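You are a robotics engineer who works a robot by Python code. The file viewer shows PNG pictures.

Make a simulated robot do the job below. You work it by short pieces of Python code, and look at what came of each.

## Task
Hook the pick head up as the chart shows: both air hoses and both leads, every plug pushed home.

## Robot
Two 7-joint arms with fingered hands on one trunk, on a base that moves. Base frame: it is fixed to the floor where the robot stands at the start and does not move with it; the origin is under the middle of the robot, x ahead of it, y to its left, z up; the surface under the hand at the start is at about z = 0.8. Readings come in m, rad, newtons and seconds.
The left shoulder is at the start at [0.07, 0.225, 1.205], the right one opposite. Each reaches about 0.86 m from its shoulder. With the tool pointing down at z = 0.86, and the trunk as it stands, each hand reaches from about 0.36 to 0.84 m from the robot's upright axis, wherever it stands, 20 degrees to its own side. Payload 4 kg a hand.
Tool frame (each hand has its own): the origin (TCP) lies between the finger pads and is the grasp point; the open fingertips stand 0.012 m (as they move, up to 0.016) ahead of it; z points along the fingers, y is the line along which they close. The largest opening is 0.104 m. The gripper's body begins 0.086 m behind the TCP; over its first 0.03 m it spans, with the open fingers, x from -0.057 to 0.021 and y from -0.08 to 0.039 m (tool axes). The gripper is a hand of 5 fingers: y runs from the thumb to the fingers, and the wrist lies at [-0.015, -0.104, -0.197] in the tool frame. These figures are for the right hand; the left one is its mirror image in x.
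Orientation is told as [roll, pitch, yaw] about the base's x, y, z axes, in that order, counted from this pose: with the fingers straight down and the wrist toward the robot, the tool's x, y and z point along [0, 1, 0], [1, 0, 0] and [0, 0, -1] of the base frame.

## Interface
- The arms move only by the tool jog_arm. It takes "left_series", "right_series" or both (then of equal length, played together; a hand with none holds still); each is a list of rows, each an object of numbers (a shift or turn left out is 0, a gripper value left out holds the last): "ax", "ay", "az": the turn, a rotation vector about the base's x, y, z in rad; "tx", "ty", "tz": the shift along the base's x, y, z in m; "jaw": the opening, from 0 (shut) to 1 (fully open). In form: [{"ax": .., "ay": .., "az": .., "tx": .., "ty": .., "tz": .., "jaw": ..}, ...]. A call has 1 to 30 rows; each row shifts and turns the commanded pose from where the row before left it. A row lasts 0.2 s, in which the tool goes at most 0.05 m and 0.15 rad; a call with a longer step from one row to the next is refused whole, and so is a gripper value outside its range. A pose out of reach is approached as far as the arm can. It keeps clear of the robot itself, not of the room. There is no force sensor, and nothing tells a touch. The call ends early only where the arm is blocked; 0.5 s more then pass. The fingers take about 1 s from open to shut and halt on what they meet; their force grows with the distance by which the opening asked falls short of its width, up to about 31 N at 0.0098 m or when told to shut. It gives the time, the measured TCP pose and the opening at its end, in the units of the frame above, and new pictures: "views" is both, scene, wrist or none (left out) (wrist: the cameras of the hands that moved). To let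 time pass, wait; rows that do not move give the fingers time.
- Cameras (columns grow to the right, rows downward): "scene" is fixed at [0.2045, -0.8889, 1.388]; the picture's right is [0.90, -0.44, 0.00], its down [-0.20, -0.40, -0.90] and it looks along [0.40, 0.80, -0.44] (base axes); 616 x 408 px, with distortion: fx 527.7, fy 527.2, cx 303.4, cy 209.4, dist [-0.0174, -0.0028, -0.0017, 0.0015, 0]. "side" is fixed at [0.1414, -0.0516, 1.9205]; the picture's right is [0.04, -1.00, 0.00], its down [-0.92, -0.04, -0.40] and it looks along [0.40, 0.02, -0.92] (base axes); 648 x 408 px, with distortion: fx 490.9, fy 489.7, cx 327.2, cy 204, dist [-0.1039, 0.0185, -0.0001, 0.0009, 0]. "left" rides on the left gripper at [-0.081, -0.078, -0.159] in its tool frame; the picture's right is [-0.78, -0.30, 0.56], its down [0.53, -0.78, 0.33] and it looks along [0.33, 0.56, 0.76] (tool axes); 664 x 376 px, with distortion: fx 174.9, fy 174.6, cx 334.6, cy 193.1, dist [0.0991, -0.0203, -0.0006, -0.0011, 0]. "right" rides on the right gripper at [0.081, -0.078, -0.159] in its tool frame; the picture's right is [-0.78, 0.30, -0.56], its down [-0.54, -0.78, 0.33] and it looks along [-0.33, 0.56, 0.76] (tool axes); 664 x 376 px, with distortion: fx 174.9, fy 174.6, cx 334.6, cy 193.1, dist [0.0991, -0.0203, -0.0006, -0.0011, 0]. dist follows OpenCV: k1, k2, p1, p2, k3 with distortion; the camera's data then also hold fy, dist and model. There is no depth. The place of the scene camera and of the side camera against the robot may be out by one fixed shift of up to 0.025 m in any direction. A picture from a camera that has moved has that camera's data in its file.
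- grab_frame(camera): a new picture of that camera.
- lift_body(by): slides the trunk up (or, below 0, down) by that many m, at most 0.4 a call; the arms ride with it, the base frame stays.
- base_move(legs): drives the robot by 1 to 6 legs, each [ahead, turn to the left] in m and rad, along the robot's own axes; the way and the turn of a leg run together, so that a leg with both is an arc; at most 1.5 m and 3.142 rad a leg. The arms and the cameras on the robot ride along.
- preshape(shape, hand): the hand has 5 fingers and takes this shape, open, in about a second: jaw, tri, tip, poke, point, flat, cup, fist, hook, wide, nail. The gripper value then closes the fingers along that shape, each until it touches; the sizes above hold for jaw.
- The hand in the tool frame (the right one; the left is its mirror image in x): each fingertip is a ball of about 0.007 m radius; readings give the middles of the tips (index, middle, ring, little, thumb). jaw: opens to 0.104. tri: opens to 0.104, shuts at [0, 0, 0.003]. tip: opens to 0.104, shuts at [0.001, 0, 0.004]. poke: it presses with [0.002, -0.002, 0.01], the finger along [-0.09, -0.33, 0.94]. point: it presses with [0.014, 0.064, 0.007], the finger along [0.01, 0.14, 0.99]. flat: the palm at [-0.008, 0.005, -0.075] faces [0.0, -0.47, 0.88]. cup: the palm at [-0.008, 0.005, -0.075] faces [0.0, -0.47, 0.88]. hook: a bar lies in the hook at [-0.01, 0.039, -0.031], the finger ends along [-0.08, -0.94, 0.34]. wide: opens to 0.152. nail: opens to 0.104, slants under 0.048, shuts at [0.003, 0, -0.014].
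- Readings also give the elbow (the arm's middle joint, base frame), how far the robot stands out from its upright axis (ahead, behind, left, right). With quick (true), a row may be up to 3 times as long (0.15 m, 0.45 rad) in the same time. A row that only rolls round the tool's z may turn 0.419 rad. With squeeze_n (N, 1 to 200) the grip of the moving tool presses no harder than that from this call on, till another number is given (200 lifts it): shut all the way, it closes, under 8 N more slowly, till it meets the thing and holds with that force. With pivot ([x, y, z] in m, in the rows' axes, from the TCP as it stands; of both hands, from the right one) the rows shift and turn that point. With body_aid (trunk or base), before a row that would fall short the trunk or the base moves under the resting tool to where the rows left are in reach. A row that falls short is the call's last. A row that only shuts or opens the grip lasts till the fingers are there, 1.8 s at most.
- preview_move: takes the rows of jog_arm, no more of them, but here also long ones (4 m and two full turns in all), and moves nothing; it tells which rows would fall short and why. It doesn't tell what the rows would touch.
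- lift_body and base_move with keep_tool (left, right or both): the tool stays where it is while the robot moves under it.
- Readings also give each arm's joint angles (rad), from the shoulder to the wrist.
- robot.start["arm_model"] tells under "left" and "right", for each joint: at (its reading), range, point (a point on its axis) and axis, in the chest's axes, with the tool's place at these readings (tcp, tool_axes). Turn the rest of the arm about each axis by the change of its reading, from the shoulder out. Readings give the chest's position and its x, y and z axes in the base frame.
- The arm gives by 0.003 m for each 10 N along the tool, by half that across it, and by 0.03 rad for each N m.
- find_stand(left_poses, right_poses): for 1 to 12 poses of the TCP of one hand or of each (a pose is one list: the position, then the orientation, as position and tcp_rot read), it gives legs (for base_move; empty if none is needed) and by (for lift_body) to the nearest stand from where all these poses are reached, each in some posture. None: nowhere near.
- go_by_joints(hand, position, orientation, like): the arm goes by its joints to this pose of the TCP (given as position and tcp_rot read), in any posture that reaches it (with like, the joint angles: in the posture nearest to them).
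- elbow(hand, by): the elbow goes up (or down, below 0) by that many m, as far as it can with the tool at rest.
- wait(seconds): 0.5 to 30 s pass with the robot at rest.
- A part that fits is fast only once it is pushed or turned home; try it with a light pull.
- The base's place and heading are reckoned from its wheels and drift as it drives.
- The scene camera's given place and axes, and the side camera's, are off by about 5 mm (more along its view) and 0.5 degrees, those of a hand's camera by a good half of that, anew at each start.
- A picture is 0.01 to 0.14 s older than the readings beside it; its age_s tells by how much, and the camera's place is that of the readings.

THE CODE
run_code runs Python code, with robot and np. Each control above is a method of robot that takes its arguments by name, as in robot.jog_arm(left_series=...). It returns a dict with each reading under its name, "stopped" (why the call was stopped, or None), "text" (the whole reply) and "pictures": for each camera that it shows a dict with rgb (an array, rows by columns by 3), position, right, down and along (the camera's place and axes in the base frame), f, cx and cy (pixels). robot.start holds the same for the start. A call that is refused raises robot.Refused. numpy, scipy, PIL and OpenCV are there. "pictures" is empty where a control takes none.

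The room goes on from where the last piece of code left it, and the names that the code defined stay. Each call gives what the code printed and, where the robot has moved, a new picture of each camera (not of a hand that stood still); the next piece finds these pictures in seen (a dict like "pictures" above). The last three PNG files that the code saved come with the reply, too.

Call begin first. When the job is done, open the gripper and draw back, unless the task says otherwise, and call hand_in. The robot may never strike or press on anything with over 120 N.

Request:
begin()

```text
The code runs in /workdir/runs/start0.
time_s: 0.0
left_position: [0.5633, 0.2357, 1.152]
left_tcp_rot: [0.001, -0.001, -0.001]
left_grip_width: 0.1036
left_shape: jaw
left_fingertips: [[-0.0059, 0.0583, 0.0025], [0.0113, 0.0589, 0.0048], [0.0283, 0.0601, -0.0005], [0.0426, 0.0575, -0.0191], [-0.0007, -0.059, 0.0022]]
left_joint angles: [1.218, 0.682, -0.586, 1.859, 0.908, -1.915, 0.679]
left_elbow: [0.3234, 0.4229, 1.1293]
right_position: [0.4472, -0.2424, 1.1281]
right_tcp_rot: [0.0, -0.001, 0.003]
right_grip_width: 0.1034
right_shape: jaw
right_fingertips: [[0.0059, 0.0582, 0.0033], [-0.0107, 0.0584, 0.0038], [-0.0279, 0.0584, -0.0007], [-0.0438, 0.0571, -0.0193], [-0.0001, -0.0594, 0.0015]]
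right_joint angles: [-0.213, 2.297, 0.421, 2.292, 1.573, -0.855, 1.175]
right_elbow: [0.1355, -0.4657, 1.4193]
trunk travel left (down, up): [-0.7, 0.24]
robot x, y, heading: [-0.0008, -0.0047, 0.005]
stands out: [0.639, 0.27, 0.505, 0.546]
chest position: [-0.0001, 0.0006, 1.205]
chest axes: [[1.0, 0.0, -0.0002], [0.0, 1.0, 0.0], [0.0002, 0.0, 1.0]]
at 0 s; pictures: scene, right, left, side
```

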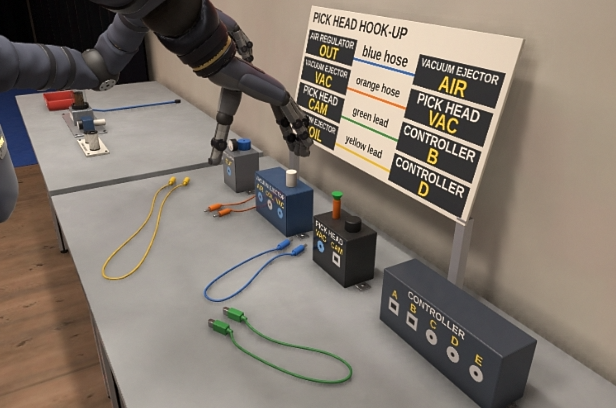

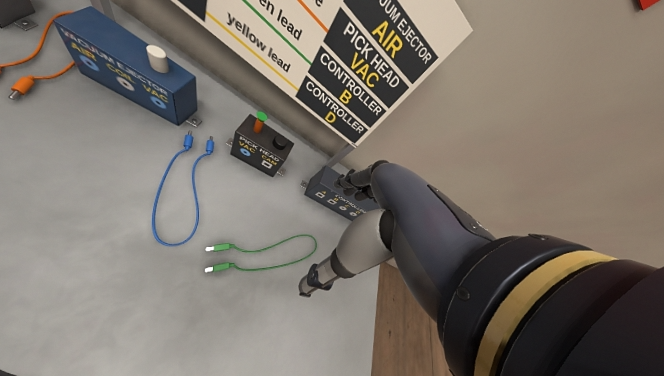

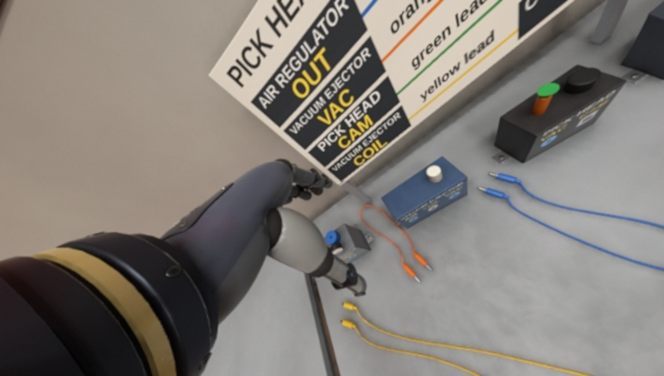

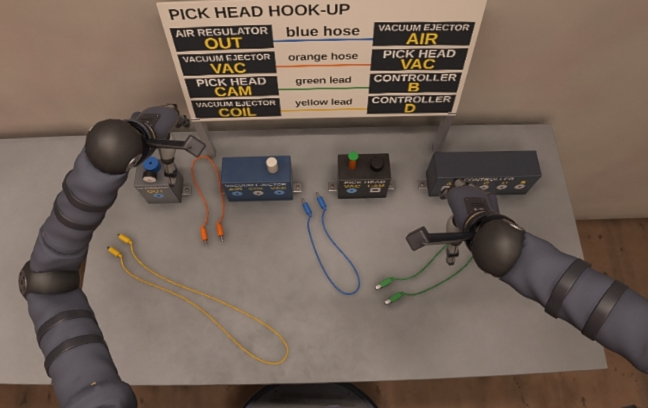

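```python
import numpy as np, cv2, json
from PIL import Image
S=robot.start
print(S.keys())
for k,v in S['pictures'].items():
    print(k,{a:(b if a!='rgb' else b.shape) for a,b in v.items()})
print(S['arm_model'])
def save(p,name,box=None,s=3):
    im=Image.fromarray(p['rgb'] if isinstance(p,dict) else p)
    if box: im=im.crop(box)
    im=im.resize((int(im.width*s),int(im.height*s)),Image.LANCZOS); im.save(name)
save(S['pictures']['side'],'a.png',(80,100,580,390),3)
save(S['pictures']['scene'],'b.png',(80,100,580,408),3)
```

```text
dict_keys(['stopped', 'text', 'time_s', 'left_position', 'left_tcp_rot', 'left_grip_width', 'left_shape', 'left_fingertips', 'left_joint angles', 'left_elbow', 'right_position', 'right_tcp_rot', 'right_grip_width', 'right_shape', 'right_fingertips', 'right_joint angles', 'right_elbow', 'trunk travel left (down, up)', 'robot x, y, heading', 'stands out', 'chest position', 'chest axes', 'pictures', 'arm_model'])
scene {'position': array([ 0.2045, -0.8889,  1.388 ]), 'right': array([ 0.8969, -0.4423,  0.    ]), 'down': array([-0.1952, -0.3959, -0.8973]), 'along': array([ 0.3969,  0.8048, -0.4414]), 'f': 527.7, 'cx': 303.4, 'cy': 209.4, 'fy': 527.2, 'dist': array([-0.0174, -0.0028, -0.0017,  0.0015,  0.    ]), 'model': 'radial', 'age_s': 0.087, 'rgb': (408, 616, 3)}
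right {'position': array([ 0.3711, -0.1617,  1.2856]), 'right': array([ 0.2968, -0.7763,  0.5561]), 'down': array([-0.7773, -0.5347, -0.3315]), 'along': array([ 0.5547, -0.3339, -0.7621]), 'f': 174.9, 'cx': 334.6, 'cy': 193.1, 'fy': 174.6, 'dist': array([ 0.0991, -0.0203, -0.0006, -0.0011,  0.    ]), 'model': 'radial', 'age_s': 0.033, 'rgb': (376, 664, 3)}
left {'position': array([0.4843, 0.1544, 1.3113]), 'right': array([-0.296 , -0.7763, -0.5566]), 'down': array([-0.7765,  0.535 , -0.333 ]), 'along': array([ 0.5563,  0.3336, -0.7611]), 'f': 174.9, 'cx': 334.6, 'cy': 193.1, 'fy': 174.6, 'dist': array([ 0.0991, -0.0203, -0.0006, -0.0011,  0.    ]), 'model': 'radial', 'age_s': 0.049, 'rgb': (376, 664, 3)}
side {'position': array([ 0.1414, -0.0516,  1.9205]), 'right': array([ 0.042 , -0.9991,  0.    ]), 'down': array([-0.9169, -0.0386, -0.3972]), 'along': array([ 0.3969,  0.0167, -0.9177]), 'f': 490.9, 'cx': 327.2, 'cy': 204.0, 'fy': 489.7, 'dist': array([-1.039e-01,  1.850e-02, -1.000e-04,  9.000e-04,  0.000e+00]), 'model': 'radial', 'age_s': 0.09, 'rgb': (408, 648, 3)}
{'left': {'at': [1.21859, 0.68225, -0.58661, 1.85965, 0.90792, -1.91445, 0.67928], 'range': [[-1.15192, 2.96706], [-0.40143, 2.56563], [-2.56563, 2.56563], [0.03491, 2.51327], [-2.86234, 2.86234], [-2.00713, 2.00713], [-3.00197, 3.00197]], 'point': [[0.0698, 0.155, 0.0001], [0.0698, 0.225, 0.0001], [0.1419, 0.2874, -0.0264], [0.3225, 0.4245, -0.075], [0.3779, 0.3755, -0.0059], [0.4584, 0.2508, 0.1438], [0.4915, 0.2507, 0.0999]], 'axis': [[0.0, -1.0, 0.0], [0.3448, 0.0, 0.9387], [-0.7285, -0.6306, 0.2676], [0.3021, -0.6464, -0.7007], [-0.3819, 0.5914, -0.7102], [-0.5025, -0.7778, -0.3775], [-0.6016, 0.0011, 0.7988]], 'slides': [False, False, False, False, False, False, False], 'tcp': [0.5627, 0.2356, -0.0535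], 'tool_axes': [[0.001, 1.0, -0.0006], [1.0, -0.001, -0.0002], [-0.0002, -0.0006, -1.0]]}, 'right': {'at': [-0.21258, 2.29598, 0.42045, 2.29179, 1.57341, -0.85573, 1.17548], 'range': [[-1.15192, 2.96706], [-0.40143, 2.56563], [-2.56563, 2.56563], [0.03491, 2.51327], [-2.86234, 2.86234], [-2.00713, 2.00713], [-3.00197, 3.00197]], 'point': [[0.0698, -0.155, 0.0001], [0.0698, -0.225, 0.0001], [0.0836, -0.2991, 0.0643], [0.1351, -0.4665, 0.2162], [0.2119, -0.405, 0.1928], [0.344, -0.258, 0.1193], [0.3771, -0.258, 0.0754]], 'axis': [[0.0, -1.0, 0.0], [-0.9775, 0.0, 0.2108], [0.1398, -0.7483, 0.6484], [-0.255, 0.6055, 0.7538], [0.6263, 0.6974, -0.3483], [0.7373, -0.3849, 0.5552], [0.6018, 0.0008, -0.7987]], 'slides': [False, False, False, False, False, False, False], 'tcp': [0.4484, -0.2428, -0.0779], 'tool_axes': [[-0.0007, 1.0, 0.0004], [1.0, 0.0007, 0.0], [0.0, 0.0004, -1.0]]}}
at 0 s; pictures: a.png, b.png
```

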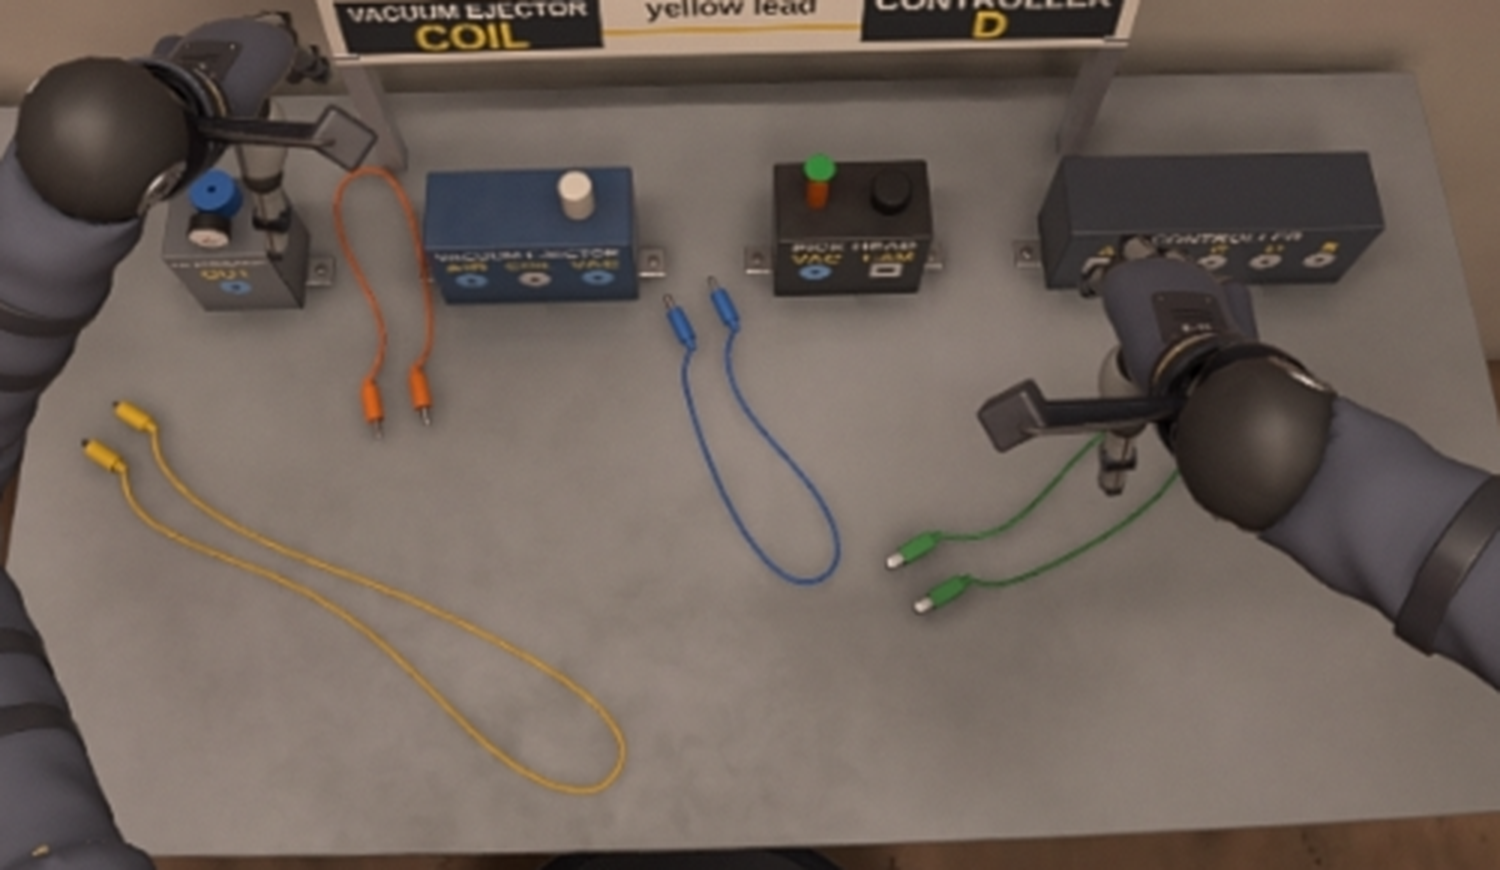

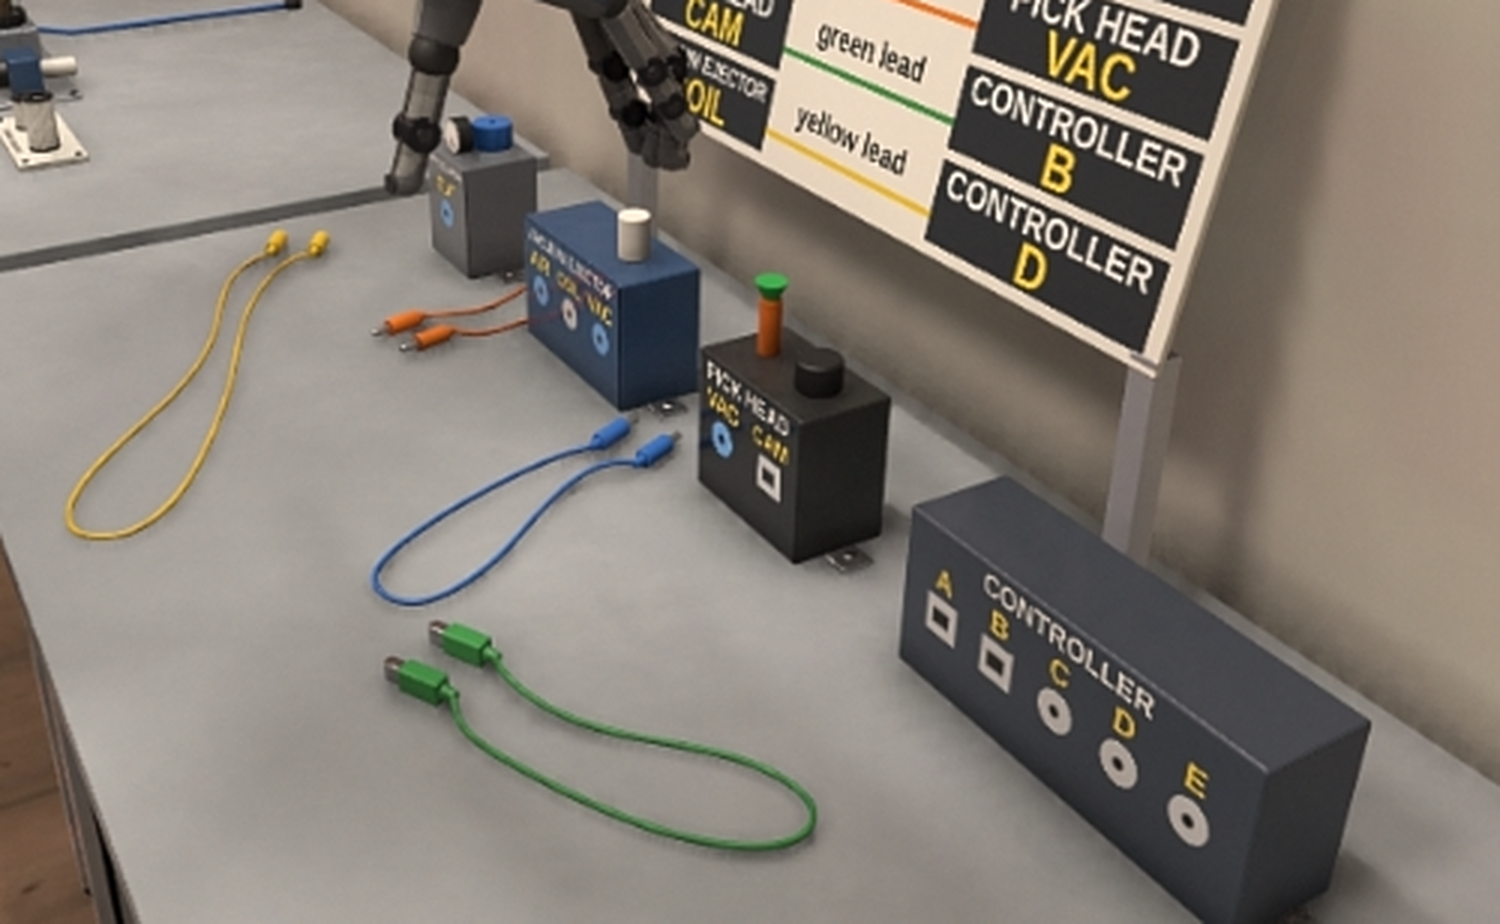

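```python
from scipy.spatial.transform import Rotation as Rot
from scipy.optimize import least_squares
np.set_printoptions(precision=4,suppress=True,linewidth=160)
def Kmat(p): return np.array([[p['f'],0,p['cx']],[0,p['fy'],p['cy']],[0,0,1.]])
def camR(p):
    M=np.array([p['right'],p['down'],p['along']]); U,_,Vt=np.linalg.svd(M); return U@Vt
def proj(p,X):
    X=np.atleast_2d(np.array(X,float)); Xc=(X-p['position'])@camR(p).T
    uv,_=cv2.projectPoints(Xc,np.zeros(3),np.zeros(3),Kmat(p),np.array(p['dist'],float)); return uv.reshape(-1,2).squeeze()
def ray(p,uv):
    n=cv2.undistortPointsIter(np.array(uv,float).reshape(-1,1,2),Kmat(p),np.array(p['dist'],float),None,None,(3,100,1e-10)).reshape(2)
    d=camR(p).T@np.array([n[0],n[1],1]); return d/np.linalg.norm(d)
def onplane(p,uv,ax,val):
    d=ray(p,uv); t=(val-p['position'][ax])/d[ax]; return p['position']+t*d
def tri(obs):
    A=np.zeros((3,3));b=np.zeros(3)
    for p,uv in obs:
        d=ray(p,uv);M=np.eye(3)-np.outer(d,d);A+=M;b+=M@p['position']
    X=np.linalg.solve(A,b)
    r=least_squares(lambda X:np.concatenate([proj(p,X)-uv for p,uv in obs]),X)
    return r.x,r.fun
P0=S['pictures']
sd=lambda x,y:np.array([80+(x+.5)/3-.5,100+(y+.5)/3-.5])
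pts={'OUT':((236,287),(447,213)),'AIR':((471,281),(541,291)),'COIL':((535,279),(570,314)),'EVAC':((599,277),(601,339)),'PVAC':((815,272),(722,438)),'CAM':((886,270),(768,479)),
'D':((1265,261),(1118,763)),'E':((1320,259),(1188,820)),'PHtopFR':((935,238),(797,427)),'PHbotFR':((918,291),(795,562)),'EJbotFR':((638,298),(620,410)),
'CtopFR':((1383,224),(1268,772)),'green1':((915,548),(466,642)),'green2':((943,594),(422,680)),'blue1':((680,325),(611,433)),'blue2':((724,307),(655,450)),'or1':((372,403),(403,321)),'or2':((419,388),(433,337)),'y1':((133,416),(319,241)),'y2':((102,455),(277,241)),'boardBR':((1130,42),(1155,376))}
for k,(a,b) in pts.items():
    X,r=tri([(P0['side'],sd(*a)),(P0['scene'],sd(*b))]); print(k,X,r)
save(P0['right'],'a.png',(0,0,420,330),3.5)
save(P0['left'],'b.png',(290,50,664,376),3.5)
```

```text
OUT [0.6055 0.3747 0.859 ] [-0.0429  0.2192  0.2226 -0.1069]
AIR [0.6189 0.1851 0.8583] [-0.0488  0.2307  0.2106 -0.1052]
COIL [0.6223 0.1339 0.8592] [-0.0515  0.2377  0.2103 -0.1063]
EVAC [0.6259 0.0831 0.8596] [-0.0588  0.2644  0.2262 -0.1158]
PVAC [ 0.6373 -0.0882  0.8603] [-0.0523  0.2137  0.1617 -0.0864]
CAM [ 0.6411 -0.1444  0.8588] [-0.1499  0.592   0.4281 -0.2322]
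D [ 0.6626 -0.4512  0.86  ] [-0.1103  0.3474  0.1881 -0.1125]
E [ 0.6655 -0.4965  0.8606] [-0.19    0.5759  0.2964 -0.1802]
PHtopFR [ 0.6423 -0.1766  0.9135] [-0.3372  1.2363  0.8848 -0.4962]
PHbotFR [ 0.6448 -0.175   0.8129] [-0.1317  0.5317  0.3701 -0.1988]
EJbotFR [0.6288 0.0555 0.8123] [-0.1339  0.616   0.5086 -0.2578]
CtopFR [ 0.6717 -0.5285  0.9129] [-0.3166  0.8646  0.4302 -0.2746]
green1 [ 0.426  -0.1713  0.821 ] [-0.0306  0.2339  0.1627 -0.0695]
green2 [ 0.3919 -0.1926  0.8205] [ 0.0074 -0.0669 -0.0455  0.0186]
blue1 [0.6046 0.0191 0.8172] [-0.086   0.4086  0.33   -0.1651]
blue2 [ 0.6227 -0.016   0.8167] [-0.0618  0.2792  0.2199 -0.1124]
or1 [0.526  0.2615 0.8184] [-0.0605  0.3659  0.3459 -0.1554]
or2 [0.5403 0.2256 0.8169] [-0.1092  0.6352  0.5873 -0.2684]
y1 [0.5064 0.4556 0.8194] [ 0.0045 -0.0294 -0.0308  0.0133]
y2 [0.4724 0.4749 0.8185] [-0.0092  0.0645  0.0684 -0.0285]
boardBR [ 0.7821 -0.319   0.9829] [-0.3834  0.9511  0.6038 -0.4128]
at 0 s; pictures: a.png, b.png
```

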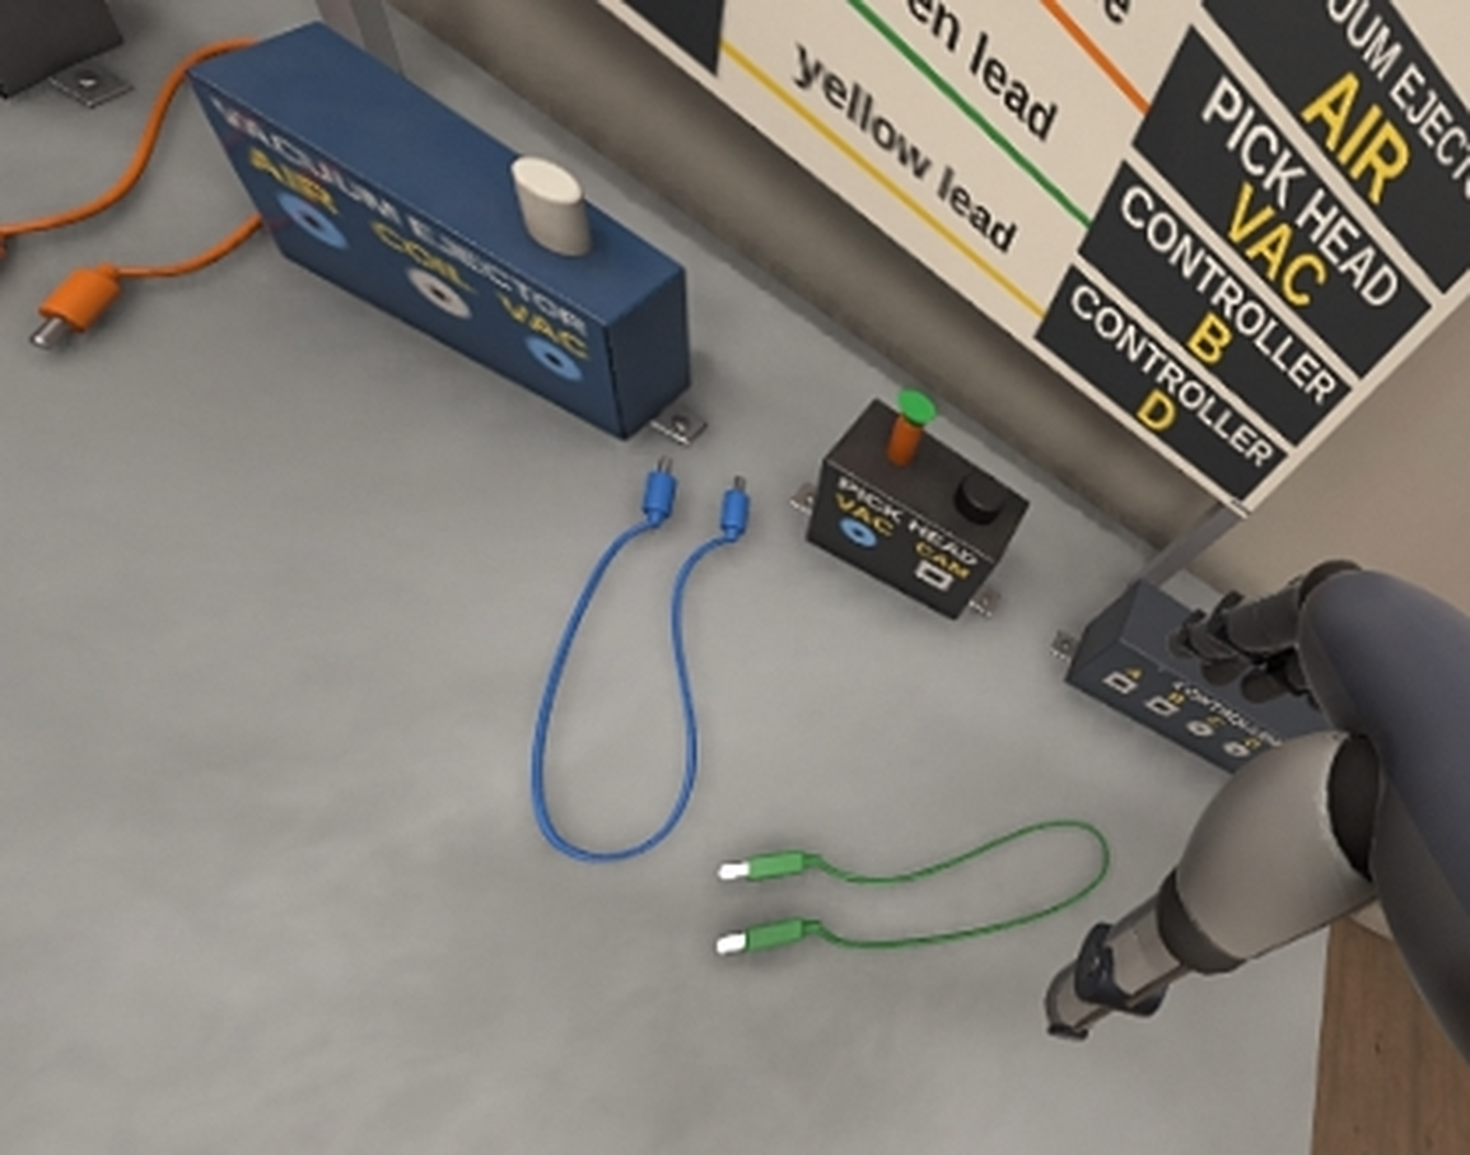

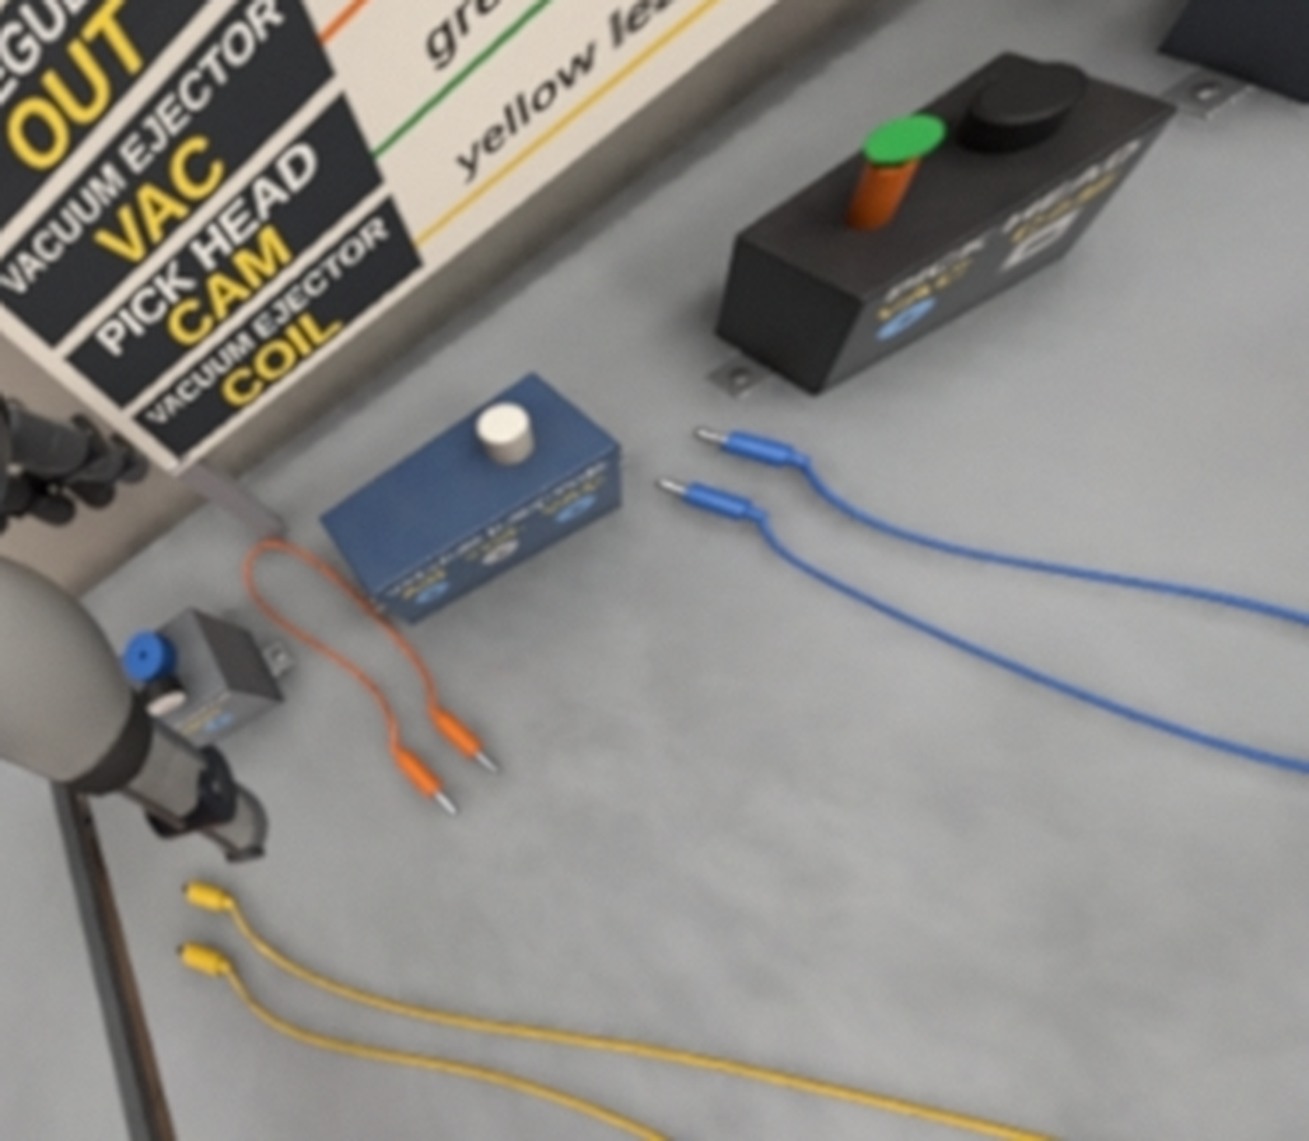

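```python
import time, pickle
R0=np.array([[0,1,0],[1,0,0],[0,0,-1.]]).T
def rpy2R(r): return Rot.from_euler('xyz',r).as_matrix()@R0
def R2rpy(R): return Rot.from_matrix(R@R0.T).as_euler('xyz')
D=np.radians
ST={'r':S}
def upd(r):
    ST['r']=r
    if r.get('stopped'): print('STOPPED:',r['stopped'])
    return r
def pose(h,r=None):
    r=r or ST['r']; return np.array(r[h+'_position']),rpy2R(r[h+'_tcp_rot'])
def rows_to(p0,Ra,p1,Rb,step=0.04,astep=0.13):
    dp=np.array(p1)-p0; rv=Rot.from_matrix(Rb@Ra.T).as_rotvec()
    n=int(max(1,np.ceil(np.linalg.norm(dp)/step-1e-9),np.ceil(np.linalg.norm(rv)/astep-1e-9)))
    return [dict(tx=float(dp[0]/n),ty=float(dp[1]/n),tz=float(dp[2]/n),ax=float(rv[0]/n),ay=float(rv[1]/n),az=float(rv[2]/n)) for i in range(n)]
def prev(h,wps):
    p,R=pose(h);rows=[]
    for p1,R1 in wps:
        rows+=rows_to(p,R,p1,R1,10,1.5);p,R=np.array(p1),R1
    r=robot.preview_move(**{h+'_series':rows}); return r['text']
def Y(yaw,roll=0,pitch=0): return rpy2R(D([roll,pitch,yaw]))
print(prev('right',[([0.55,-0.2,1.0],Y(-86)),([0.6,-0.088,0.86],Y(-86))]))
print(prev('right',[([0.55,-0.2,1.0],Y(-86)),([0.64,-0.45,0.86],Y(-86))]))
print(prev('right',[([0.55,-0.2,1.0],Y(-86)),([0.6,0.083,0.86],Y(-86))]))
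print(prev('left',[([0.55,0.3,1.0],Y(94)),([0.585,0.375,0.86],Y(94))]))
print(prev('left',[([0.55,0.3,1.0],Y(94)),([0.6,0.083,0.86],Y(94))]))
print(prev('left',[([0.55,0.3,1.0],Y(94)),([0.6,0.02,0.82],Y(115))]))
print(prev('left',[([0.55,0.3,1.0],Y(94)),([0.5,0.455,0.82],Y(145))]))
print(prev('left',[([0.55,0.3,1.0],Y(-85)),([0.53,0.26,0.82],Y(-85))]))
print(prev('right',[([0.5,0.0,1.0],Y(85)),([0.53,0.26,0.82],Y(95))]))
print(prev('right',[([0.5,0.0,1.0],Y(-35)),([0.5,0.455,0.82],Y(-35))]))
```

```text
right hand would fall short: row 2, 3 (row 2: joint 1, 2 at its end (1 is at the shoulder); short by 0.041 m and 0.367 rad; another posture of the arm reaches the last pose; with body_aid the robot looks for a place from which the rows are in reach)
right fingertips at the last pose, as now bent (base frame): [[0.611, -0.146, 0.856], [0.594, -0.148, 0.855], [0.577, -0.149, 0.859], [0.562, -0.148, 0.878], [0.597, -0.03, 0.857]]
right hand would fall short: row 2, 3 (row 2: joint 1, 2 at its end (1 is at the shoulder); short by 0.041 m and 0.367 rad; another posture of the arm reaches the last pose; with body_aid the robot looks for a place from which the rows are in reach)
right fingertips at the last pose, as now bent (base frame): [[0.651, -0.508, 0.856], [0.634, -0.51, 0.855], [0.617, -0.511, 0.859], [0.602, -0.51, 0.878], [0.637, -0.392, 0.857]]
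right hand would fall short: row 2, 3 (row 2: joint 1, 2 at its end (1 is at the shoulder); short by 0.041 m and 0.367 rad; no clear posture reaches the last pose from here; it does with the base 0.1 m ahead and 0.0 to the left and the trunk moved by -0.15; it does with the tool turned by [0.401, -0.349, 0.0] rad about the base axes; with body_aid the robot looks for a place from which the rows are in reach)
right fingertips at the last pose, as now bent (base frame): [[0.611, 0.025, 0.856], [0.594, 0.023, 0.855], [0.577, 0.022, 0.859], [0.562, 0.023, 0.878], [0.597, 0.141, 0.857]]
every row is in reach
left fingertips at the last pose, as now bent (base frame): [[0.587, 0.433, 0.856], [0.57, 0.433, 0.855], [0.553, 0.432, 0.859], [0.538, 0.428, 0.878], [0.589, 0.316, 0.857]]
every row is in reach
left fingertips at the last pose, as now bent (base frame): [[0.602, 0.141, 0.856], [0.585, 0.141, 0.855], [0.568, 0.14, 0.859], [0.553, 0.136, 0.878], [0.604, 0.024, 0.857]]
left hand would fall short: row 3 (row 3: the arm is stretched; short by 0.032 m and 0.035 rad; the last pose is in reach with the trunk moved by -0.15 m; with body_aid the robot looks for a place from which the rows are in reach)
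left fingertips at the last pose, as now bent (base frame): [[0.581, 0.075, 0.816], [0.565, 0.068, 0.815], [0.549, 0.062, 0.819], [0.537, 0.053, 0.838], [0.625, -0.034, 0.817]]
every row is in reach
left fingertips at the last pose, as now bent (base frame): [[0.456, 0.493, 0.816], [0.445, 0.479, 0.815], [0.435, 0.466, 0.819], [0.428, 0.452, 0.838], [0.548, 0.421, 0.817]]
every row is in reach
left fingertips at the last pose, as now bent (base frame): [[0.529, 0.201, 0.816], [0.546, 0.202, 0.815], [0.563, 0.202, 0.819], [0.577, 0.207, 0.838], [0.524, 0.318, 0.817]]
right hand would fall short: row 1, 2 (row 1: joint 1, 2 at its end (1 is at the shoulder); short by 0.036 m and 0.175 rad; the last pose is in reach with the trunk moved by -0.15 m; with body_aid the robot looks for a place from which the rows are in reach)
right fingertips at the last pose, as now bent (base frame): [[0.52, 0.317, 0.816], [0.537, 0.319, 0.815], [0.554, 0.32, 0.819], [0.569, 0.32, 0.838], [0.536, 0.201, 0.817]]
right hand would fall short: row 1, 2 (row 1: joint 1, 2 at its end (1 is at the shoulder); short by 0.124 m and 0.279 rad; no clear posture reaches the last pose from here; with body_aid the robot looks for a place from which the rows are in reach)
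right fingertips at the last pose, as now bent (base frame): [[0.552, 0.426, 0.816], [0.543, 0.411, 0.815], [0.534, 0.397, 0.819], [0.523, 0.386, 0.838], [0.453, 0.488, 0.817]]
at 0 s; pictures: scene, side
```

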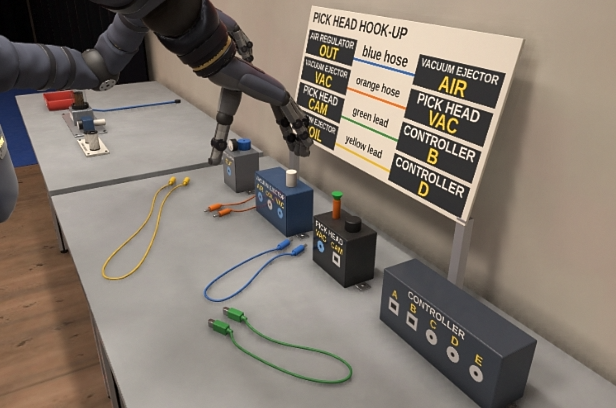

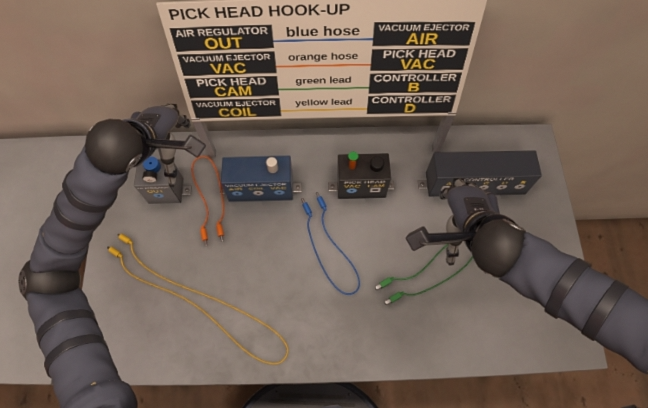

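```python
AM=S['arm_model']
def fk(h,q,chest=None,full=False):
    m=AM[h];R=np.eye(3);t=np.zeros(3);P=[]
    for i in range(7):
        a=np.array(m['axis'][i]);a=a/np.linalg.norm(a);p=np.array(m['point'][i])
        P.append(R@p+t)
        Ri=Rot.from_rotvec(a*(q[i]-m['at'][i])).as_matrix()
        t=t+R@(p-Ri@p);R=R@Ri
    c=np.array(ST['r']['chest position']) if chest is None else np.array(chest)
    out=(R@np.array(m['tcp'])+t+c, R@np.array(m['tool_axes']).T)
    return out+(np.array(P)+c,) if full else out
def ik(h,p,R,q0,chest=None,w=0.003):
    rg=np.array(AM[h]['range']);q0=np.clip(q0,rg[:,0]+.031,rg[:,1]-.031)
    def f(q):
        a,B=fk(h,q,chest);return np.r_[a-p,0.3*Rot.from_matrix(B@R.T).as_rotvec(),w*(q-q0)]
    r=least_squares(f,q0,bounds=(rg[:,0]+.03,rg[:,1]-.03));return r.x,np.linalg.norm(r.fun[:6])
ql=np.array(S['left_joint angles'])
print(fk('left',ql))
import itertools
for s in itertools.product([1,-1],repeat=4):
    q=ql.copy();q[[2,4,5,6]]*=s
    p,R=fk('right',q)
    if np.linalg.norm(p-[0.563,-0.236,1.152])<0.03: print(s,p,R2rpy(R))
```

```text
(array([0.5626, 0.2363, 1.1513]), array([[ 0.0007,  1.    , -0.0013],
       [ 1.    , -0.0007, -0.0009],
       [-0.0009, -0.0013, -1.    ]]))
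(1, 1, 1, 1) [ 0.5626 -0.235   1.1514] [0.0009 0.0012 0.0007]
at 0 s; pictures: none, as the robot has not moved
```

```python
r=upd(robot.elbow(hand='right',by=-0.28));print(r['text'])
print(prev('right',[([0.55,-0.2,1.0],Y(-86)),([0.6,-0.088,0.86],Y(-86))]))
print(prev('right',[([0.55,-0.2,1.0],Y(-86)),([0.64,-0.45,0.86],Y(-86))]))
```

```text
time_s: 2.1
left_position: [0.5635, 0.2355, 1.1518]
left_tcp_rot: [0.001, -0.001, -0.001]
left_grip_width: 0.1036
left_shape: jaw
left_fingertips: [[-0.0059, 0.0583, 0.0025], [0.0113, 0.0589, 0.0048], [0.0283, 0.0601, -0.0005], [0.0426, 0.0575, -0.0191], [-0.0007, -0.059, 0.0022]]
left_joint angles: [1.216, 0.682, -0.586, 1.859, 0.908, -1.913, 0.679]
left_elbow: [0.3234, 0.4229, 1.1293]
right_position: [0.4473, -0.2426, 1.1281]
right_tcp_rot: [0.0, -0.001, 0.003]
right_grip_width: 0.1034
right_shape: jaw
right_fingertips: [[0.0059, 0.0582, 0.0033], [-0.0107, 0.0584, 0.0038], [-0.0279, 0.0584, -0.0007], [-0.0438, 0.0571, -0.0193], [-0.0001, -0.0594, 0.0015]]
right_joint angles: [-1.155, 1.946, 1.562, 2.292, 1.36, -1.459, 1.108]
right_elbow: [0.1982, -0.526, 1.2618]
right hand out of reach, approached as far as the arm can: row 1
trunk travel left (down, up): [-0.7, 0.24]
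robot x, y, heading: [-0.0008, -0.0047, 0.005]
stands out: [0.639, 0.27, 0.505, 0.59]
chest position: [0.0, -0.0001, 1.2066]
chest axes: [[1.0, 0.0, -0.0001], [0.0, 1.0, 0.0], [0.0001, 0.0, 1.0]]
right hand would fall short: row 2, 3 (row 2: joint 1, 2 at its end (1 is at the shoulder); short by 0.041 m and 0.367 rad; another posture of the arm reaches the last pose; with body_aid the robot looks for a place from which the rows are in reach)
right fingertips at the last pose, as now bent (base frame): [[0.611, -0.146, 0.856], [0.594, -0.148, 0.855], [0.577, -0.149, 0.859], [0.562, -0.148, 0.878], [0.597, -0.03, 0.857]]
right hand would fall short: row 2, 3 (row 2: joint 1, 2 at its end (1 is at the shoulder); short by 0.041 m and 0.367 rad; another posture of the arm reaches the last pose; with body_aid the robot looks for a place from which the rows are in reach)
right fingertips at the last pose, as now bent (base frame): [[0.651, -0.508, 0.856], [0.634, -0.51, 0.855], [0.617, -0.511, 0.859], [0.602, -0.51, 0.878], [0.637, -0.392, 0.857]]
at 2 s; pictures: scene, side
```

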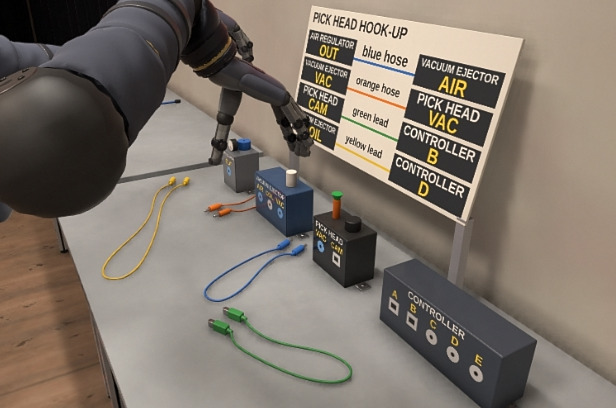

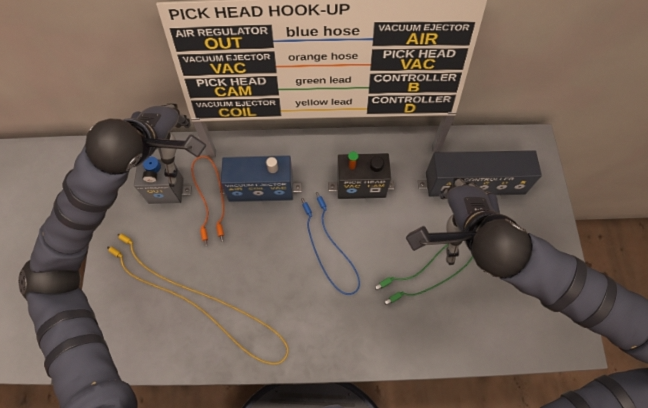

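```python
qr=np.array(ST['r']['right_joint angles'])
tp=np.array([0.52,-0.3,1.13])
q1,e=ik('right',tp,Y(0),ql);print(q1,e)
for s in np.linspace(0,1,11):
    p,R,Pj=fk('right',qr+(q1-qr)*s,full=True);print(round(s,1),p,np.degrees(R2rpy(R)),Pj[3],Pj[5])
```

```text
[ 1.0321  0.9035 -0.4304  2.0106  1.0207 -1.854   0.6331] 2.5762050397203607e-05
0.0 [ 0.4487 -0.2428  1.1282] [ 0.0257 -0.0171  0.0698] [ 0.1976 -0.5248  1.263 ] [ 0.3442 -0.2581  1.3254]
0.1 [ 0.4525 -0.308   1.1433] [-3.428  -2.3458 -7.788 ] [ 0.1586 -0.5378  1.267 ] [ 0.3407 -0.2959  1.3366]
0.2 [ 0.4466 -0.3654  1.152 ] [ -4.3709  -3.6982 -14.9377] [ 0.1237 -0.5474  1.2565] [ 0.3336 -0.3353  1.3426]
0.3 [ 0.4364 -0.4105  1.1509] [ -3.4091  -3.7611 -20.7395] [ 0.0975 -0.5534  1.2338] [ 0.3257 -0.3721  1.3414]
0.4 [ 0.4282 -0.4397  1.1405] [ -1.2619  -2.6219 -24.5334] [ 0.0837 -0.5554  1.2028] [ 0.3206 -0.4023  1.333 ]
0.5 [ 0.4271 -0.4513  1.1243] [  1.3878  -0.7489 -25.8221] [ 0.0844 -0.5531  1.1684] [ 0.3222 -0.4225  1.3197]
0.6 [ 0.4356 -0.4454  1.1078] [  3.9311   1.1676 -24.4262] [ 0.1    -0.5466  1.1358] [ 0.3324 -0.4298  1.3057]
0.7 [ 0.4529 -0.4237  1.0971] [  5.7552   2.4467 -20.5426] [ 0.1291 -0.5357  1.1103] [ 0.3509 -0.4225  1.2961]
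0.8 [ 0.4758 -0.3894  1.0963] [  6.168    2.6483 -14.6958] [ 0.1686 -0.5207  1.0964] [ 0.3745 -0.4001  1.2954]
0.9 [ 0.4996 -0.3466  1.1075] [ 4.446   1.7216 -7.5997] [ 0.214  -0.5017  1.0972] [ 0.398  -0.3636  1.306 ]
1.0 [ 0.52 -0.3   1.13] [-0.0018  0.0023 -0.0012] [ 0.2601 -0.4791  1.1142] [ 0.4156 -0.315   1.3272]
at 2 s; pictures: none, as the robot has not moved
```

```python
r=upd(robot.go_by_joints(hand='right',position=tp.tolist(),orientation=[0,0,0],like=q1.tolist()));print(r['text'])
print(prev('right',[([0.55,-0.2,1.0],Y(-86)),([0.6,-0.088,0.86],Y(-86))]))
print(prev('right',[([0.55,-0.2,1.0],Y(-86)),([0.64,-0.45,0.86],Y(-86))]))
```

```text
time_s: 7.1
left_position: [0.5635, 0.2355, 1.1519]
left_tcp_rot: [0.001, -0.001, -0.001]
left_grip_width: 0.1036
left_shape: jaw
left_fingertips: [[-0.0059, 0.0583, 0.0025], [0.0113, 0.0589, 0.0048], [0.0283, 0.0601, -0.0005], [0.0426, 0.0575, -0.0191], [-0.0007, -0.059, 0.0022]]
left_joint angles: [1.23, 0.686, -0.595, 1.855, 0.916, -1.913, 0.682]
left_elbow: [0.3201, 0.4232, 1.1281]
right_position: [0.5205, -0.3007, 1.1294]
right_tcp_rot: [0.001, 0.002, -0.003]
right_grip_width: 0.1034
right_shape: jaw
right_fingertips: [[0.0059, 0.0582, 0.0033], [-0.0107, 0.0584, 0.0038], [-0.0279, 0.0584, -0.0007], [-0.0438, 0.0571, -0.0193], [-0.0001, -0.0594, 0.0015]]
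right_joint angles: [1.23, 1.058, -0.717, 2.007, 1.159, -1.689, 0.73]
right_elbow: [0.2375, -0.5076, 1.1574]
trunk travel left (down, up): [-0.7, 0.24]
robot x, y, heading: [-0.0008, -0.0047, 0.005]
stands out: [0.639, 0.27, 0.506, 0.586]
chest position: [0.0002, -0.0004, 1.2015]
chest axes: [[1.0, 0.0, -0.0002], [0.0, 1.0, 0.0001], [0.0002, -0.0001, 1.0]]
every row is in reach
right fingertips at the last pose, as now bent (base frame): [[0.61, -0.145, 0.858], [0.593, -0.147, 0.857], [0.576, -0.148, 0.861], [0.561, -0.147, 0.88], [0.595, -0.028, 0.858]]
every row is in reach
right fingertips at the last pose, as now bent (base frame): [[0.65, -0.507, 0.858], [0.633, -0.509, 0.857], [0.616, -0.51, 0.861], [0.601, -0.509, 0.88], [0.635, -0.39, 0.858]]
at 7 s; pictures: scene, right, side
```

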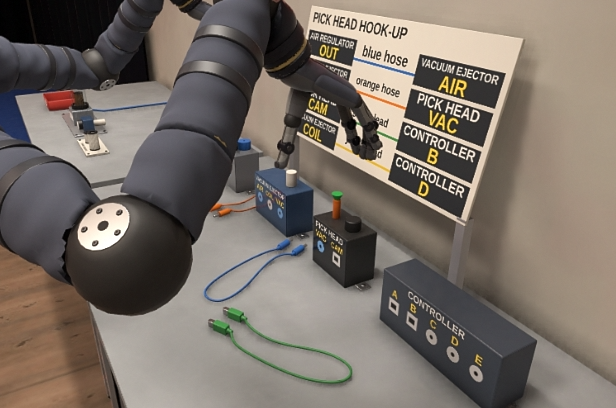

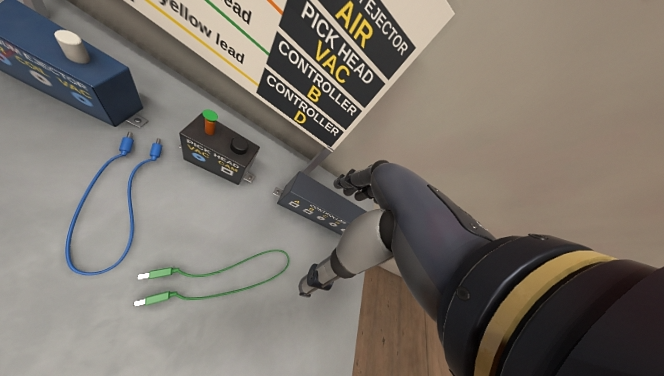

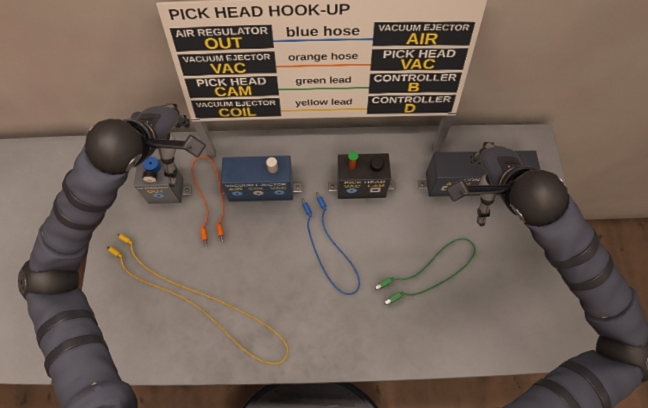

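```python
def jog(h,rows,**k):
    out=None
    for i in range(0,len(rows),30):
        out=upd(robot.jog_arm(**{h+'_series':rows[i:i+30]},**k))
        if out['stopped']: break
        for l in out['text'].split('\n'):
            if 'out of reach' in l or 'short' in l or 'block' in l: print('!!',l)
    return out
def jaw(h,w,**k):
    return jog(h,[dict(jaw=float(np.clip(w/0.104,0,1)))],**k)
for sh in ['jaw','tri','tip','nail']:
    r=upd(robot.preshape(shape=sh,hand='right'))
    print(sh,r['right_grip_width'],r['right_fingertips'])
    for w in [0.045,0.03,0.015,0]:
        r=jaw('right',w);print('  ',w,r['right_grip_width'],r['right_fingertips'])
r=upd(robot.preshape(shape='tri',hand='right'));r=jaw('right',0.014)
```

```text
jaw 0.1034 [[0.0059, 0.0582, 0.0033], [-0.0107, 0.0584, 0.0038], [-0.0279, 0.0584, -0.0007], [-0.0438, 0.0571, -0.0193], [-0.0001, -0.0594, 0.0015]]
   0.045 0.0446 [[0.0057, 0.0291, 0.004], [-0.0109, 0.0291, 0.0045], [-0.0268, 0.0295, 0.0001], [-0.0435, 0.0319, -0.0119], [0.0001, -0.0299, 0.0034]]
   0.03 0.0311 [[0.0065, 0.0208, 0.0038], [-0.0111, 0.0216, 0.004], [-0.0273, 0.0231, 0.0001], [-0.0436, 0.0254, -0.0121], [-0.0006, -0.0217, 0.0017]]
   0.015 0.0136 [[0.0058, 0.014, 0.0038], [-0.0109, 0.0134, 0.0046], [-0.0267, 0.0158, 0.0005], [-0.0423, 0.0168, -0.0118], [0.0, -0.0152, 0.0033]]
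   0 0.0004 [[0.0057, 0.0043, 0.0037], [-0.0115, 0.0018, 0.0033], [-0.0272, 0.0039, 0.0009], [-0.0427, 0.0061, -0.0126], [0.0009, -0.0036, 0.0022]]
tri 0.0967 [[0.008, 0.0528, 0.0052], [-0.0087, 0.0519, 0.0054], [-0.0246, -0.0078, -0.0543], [-0.036, -0.0089, -0.0595], [0.0, -0.0559, 0.0035]]
   0.045 0.0444 [[0.0083, 0.0297, 0.0034], [-0.0087, 0.0301, 0.0041], [-0.0254, -0.0072, -0.0562], [-0.0366, -0.0083, -0.0614], [-0.0006, -0.0305, 0.0028]]
   0.03 0.0277 [[0.0082, 0.0221, 0.0043], [-0.0085, 0.0205, 0.004], [-0.0248, -0.0067, -0.0544], [-0.0365, -0.008, -0.0617], [0.0, -0.0228, 0.0033]]
   0.015 0.0155 [[0.0073, 0.0133, 0.0039], [-0.0093, 0.0139, 0.0035], [-0.0253, -0.0073, -0.0559], [-0.0364, -0.0078, -0.0619], [0.0004, -0.0134, 0.0019]]
   0 0.0001 [[0.0092, 0.0016, 0.0042], [-0.0082, 0.0024, 0.0025], [-0.0253, -0.0073, -0.0559], [-0.0364, -0.0078, -0.0619], [-0.0008, -0.0051, 0.0026]]
tip 0.0964 [[0.0019, 0.0554, 0.0036], [-0.0093, -0.0046, -0.047], [-0.0253, -0.0073, -0.0559], [-0.0365, -0.0082, -0.0632], [-0.0005, -0.0543, 0.0029]]
   0.045 0.0417 [[0.0005, 0.0285, 0.0036], [-0.0088, -0.004, -0.0468], [-0.0237, -0.0073, -0.0558], [-0.0361, -0.0084, -0.0625], [0.0003, -0.0292, 0.0031]]
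   0.03 0.0316 [[-0.001, 0.0223, 0.0033], [-0.0088, -0.004, -0.0468], [-0.0245, -0.0066, -0.0545], [-0.0366, -0.0086, -0.0609], [-0.0003, -0.0229, 0.0025]]
   0.015 0.0148 [[-0.0009, 0.0149, 0.0034], [-0.0086, -0.004, -0.0473], [-0.025, -0.0065, -0.0558], [-0.0373, -0.0081, -0.0621], [0.0005, -0.0154, 0.0024]]
   0 0.0002 [[0.0024, 0.0026, 0.0038], [-0.0091, -0.0039, -0.0485], [-0.025, -0.0065, -0.0558], [-0.0359, -0.0079, -0.0627], [-0.0006, -0.006, 0.0032]]
nail 0.0953 [[0.0002, 0.0515, 0.0052], [-0.0083, -0.0038, -0.047], [-0.025, -0.0065, -0.0558], [-0.0362, -0.0077, -0.0624], [-0.0006, -0.0506, 0.0045]]
   0.045 0.0439 [[0.0006, 0.0289, -0.0135], [-0.0087, -0.0042, -0.0473], [-0.0246, -0.007, -0.0556], [-0.0362, -0.0077, -0.0624], [0.0013, -0.0292, -0.0147]]
   0.03 0.0304 [[0.0026, 0.0219, -0.0138], [-0.0087, -0.0042, -0.0473], [-0.0246, -0.007, -0.0556], [-0.037, -0.0079, -0.0619], [0.002, -0.0234, -0.0155]]
   0.015 0.0143 [[0.0031, 0.0132, -0.0139], [-0.009, -0.0046, -0.0476], [-0.0254, -0.0071, -0.0559], [-0.0356, -0.0083, -0.0622], [0.0023, -0.0149, -0.0152]]
   0 0.0 [[0.0052, 0.0041, -0.0143], [-0.0092, -0.0037, -0.047], [-0.0254, -0.0071, -0.0559], [-0.0372, -0.0087, -0.0622], [0.002, -0.0065, -0.015]]
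at 36 s; pictures: scene, right, side
```

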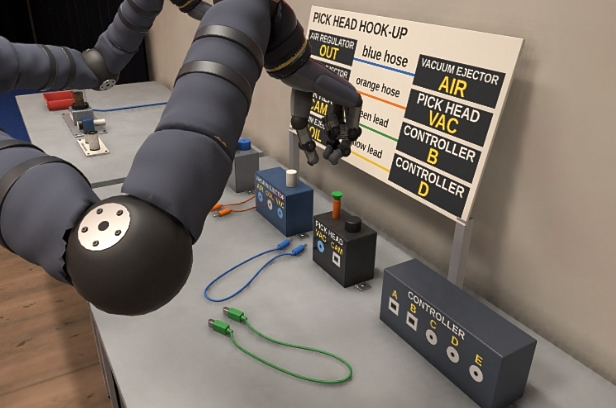

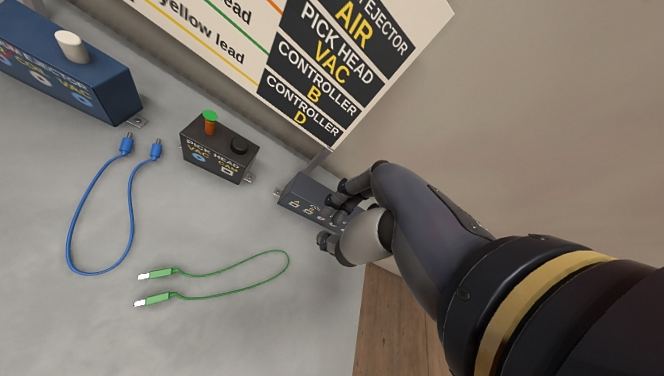

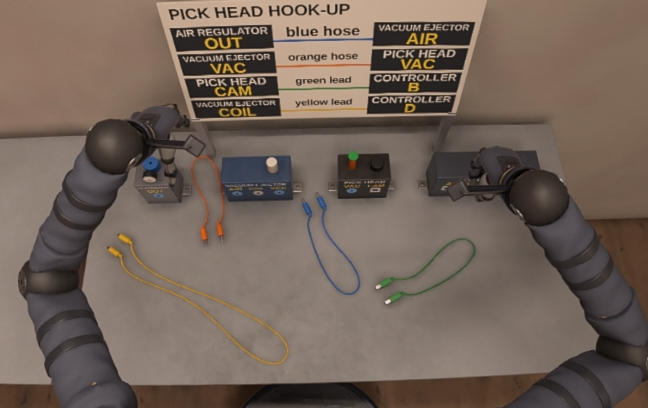

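```python
VIEWS=[]
def snap(cam,tag=''):
    r=robot.grab_frame(camera=cam)
    p=r['pictures'][cam]; p=dict(p); p['cam']=cam; p['tag']=tag
    if cam in('left','right'):
        p['tcp']=pose(cam)
    VIEWS.append(p); p['id']=len(VIEWS)-1
    return p
def go(h,p,R=None,step=0.04,astep=0.13,**k):
    p0,Ra=pose(h)
    if R is None:R=Ra
    r=jog(h,rows_to(p0,Ra,np.array(p,float),R,step,astep),**k)
    p1,R1=pose(h)
    print(h,'at',p1,np.degrees(R2rpy(R1)).round(1),'err mm',((p1-p)*1000).round(1),'elbow',r[h+'_elbow'])
    return r
for k in ['scene','side','left','right']:
    p=dict(S['pictures'][k]);p['cam']=k;p['tag']='start';p['id']=len(VIEWS);VIEWS.append(p)
r=robot.grab_frame(camera='right');print(r.keys(),r['text'])
go('right',[0.52,-0.3,0.95],Y(0,0,-25));a=snap('right','s')
save(a,'a.png',None,2.2)
go('right',[0.54,-0.42,0.90],Y(0,0,-35));a=snap('right','s')
save(a,'b.png',None,2.2)
```

```text
dict_keys(['stopped', 'text', 'taken', 'pictures']) taken
right at [ 0.5212 -0.2981  0.9515] [ -0.2 -25.1   0.2] err mm [1.2 1.9 1.5] elbow [0.1308, -0.539, 1.122]
right at [ 0.5392 -0.4217  0.8981] [  0.1 -34.8  -0.2] err mm [-0.8 -1.7 -1.9] elbow [0.0964, -0.5515, 1.154]
at 39 s; pictures: scene, right, side, a.png, b.png
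```

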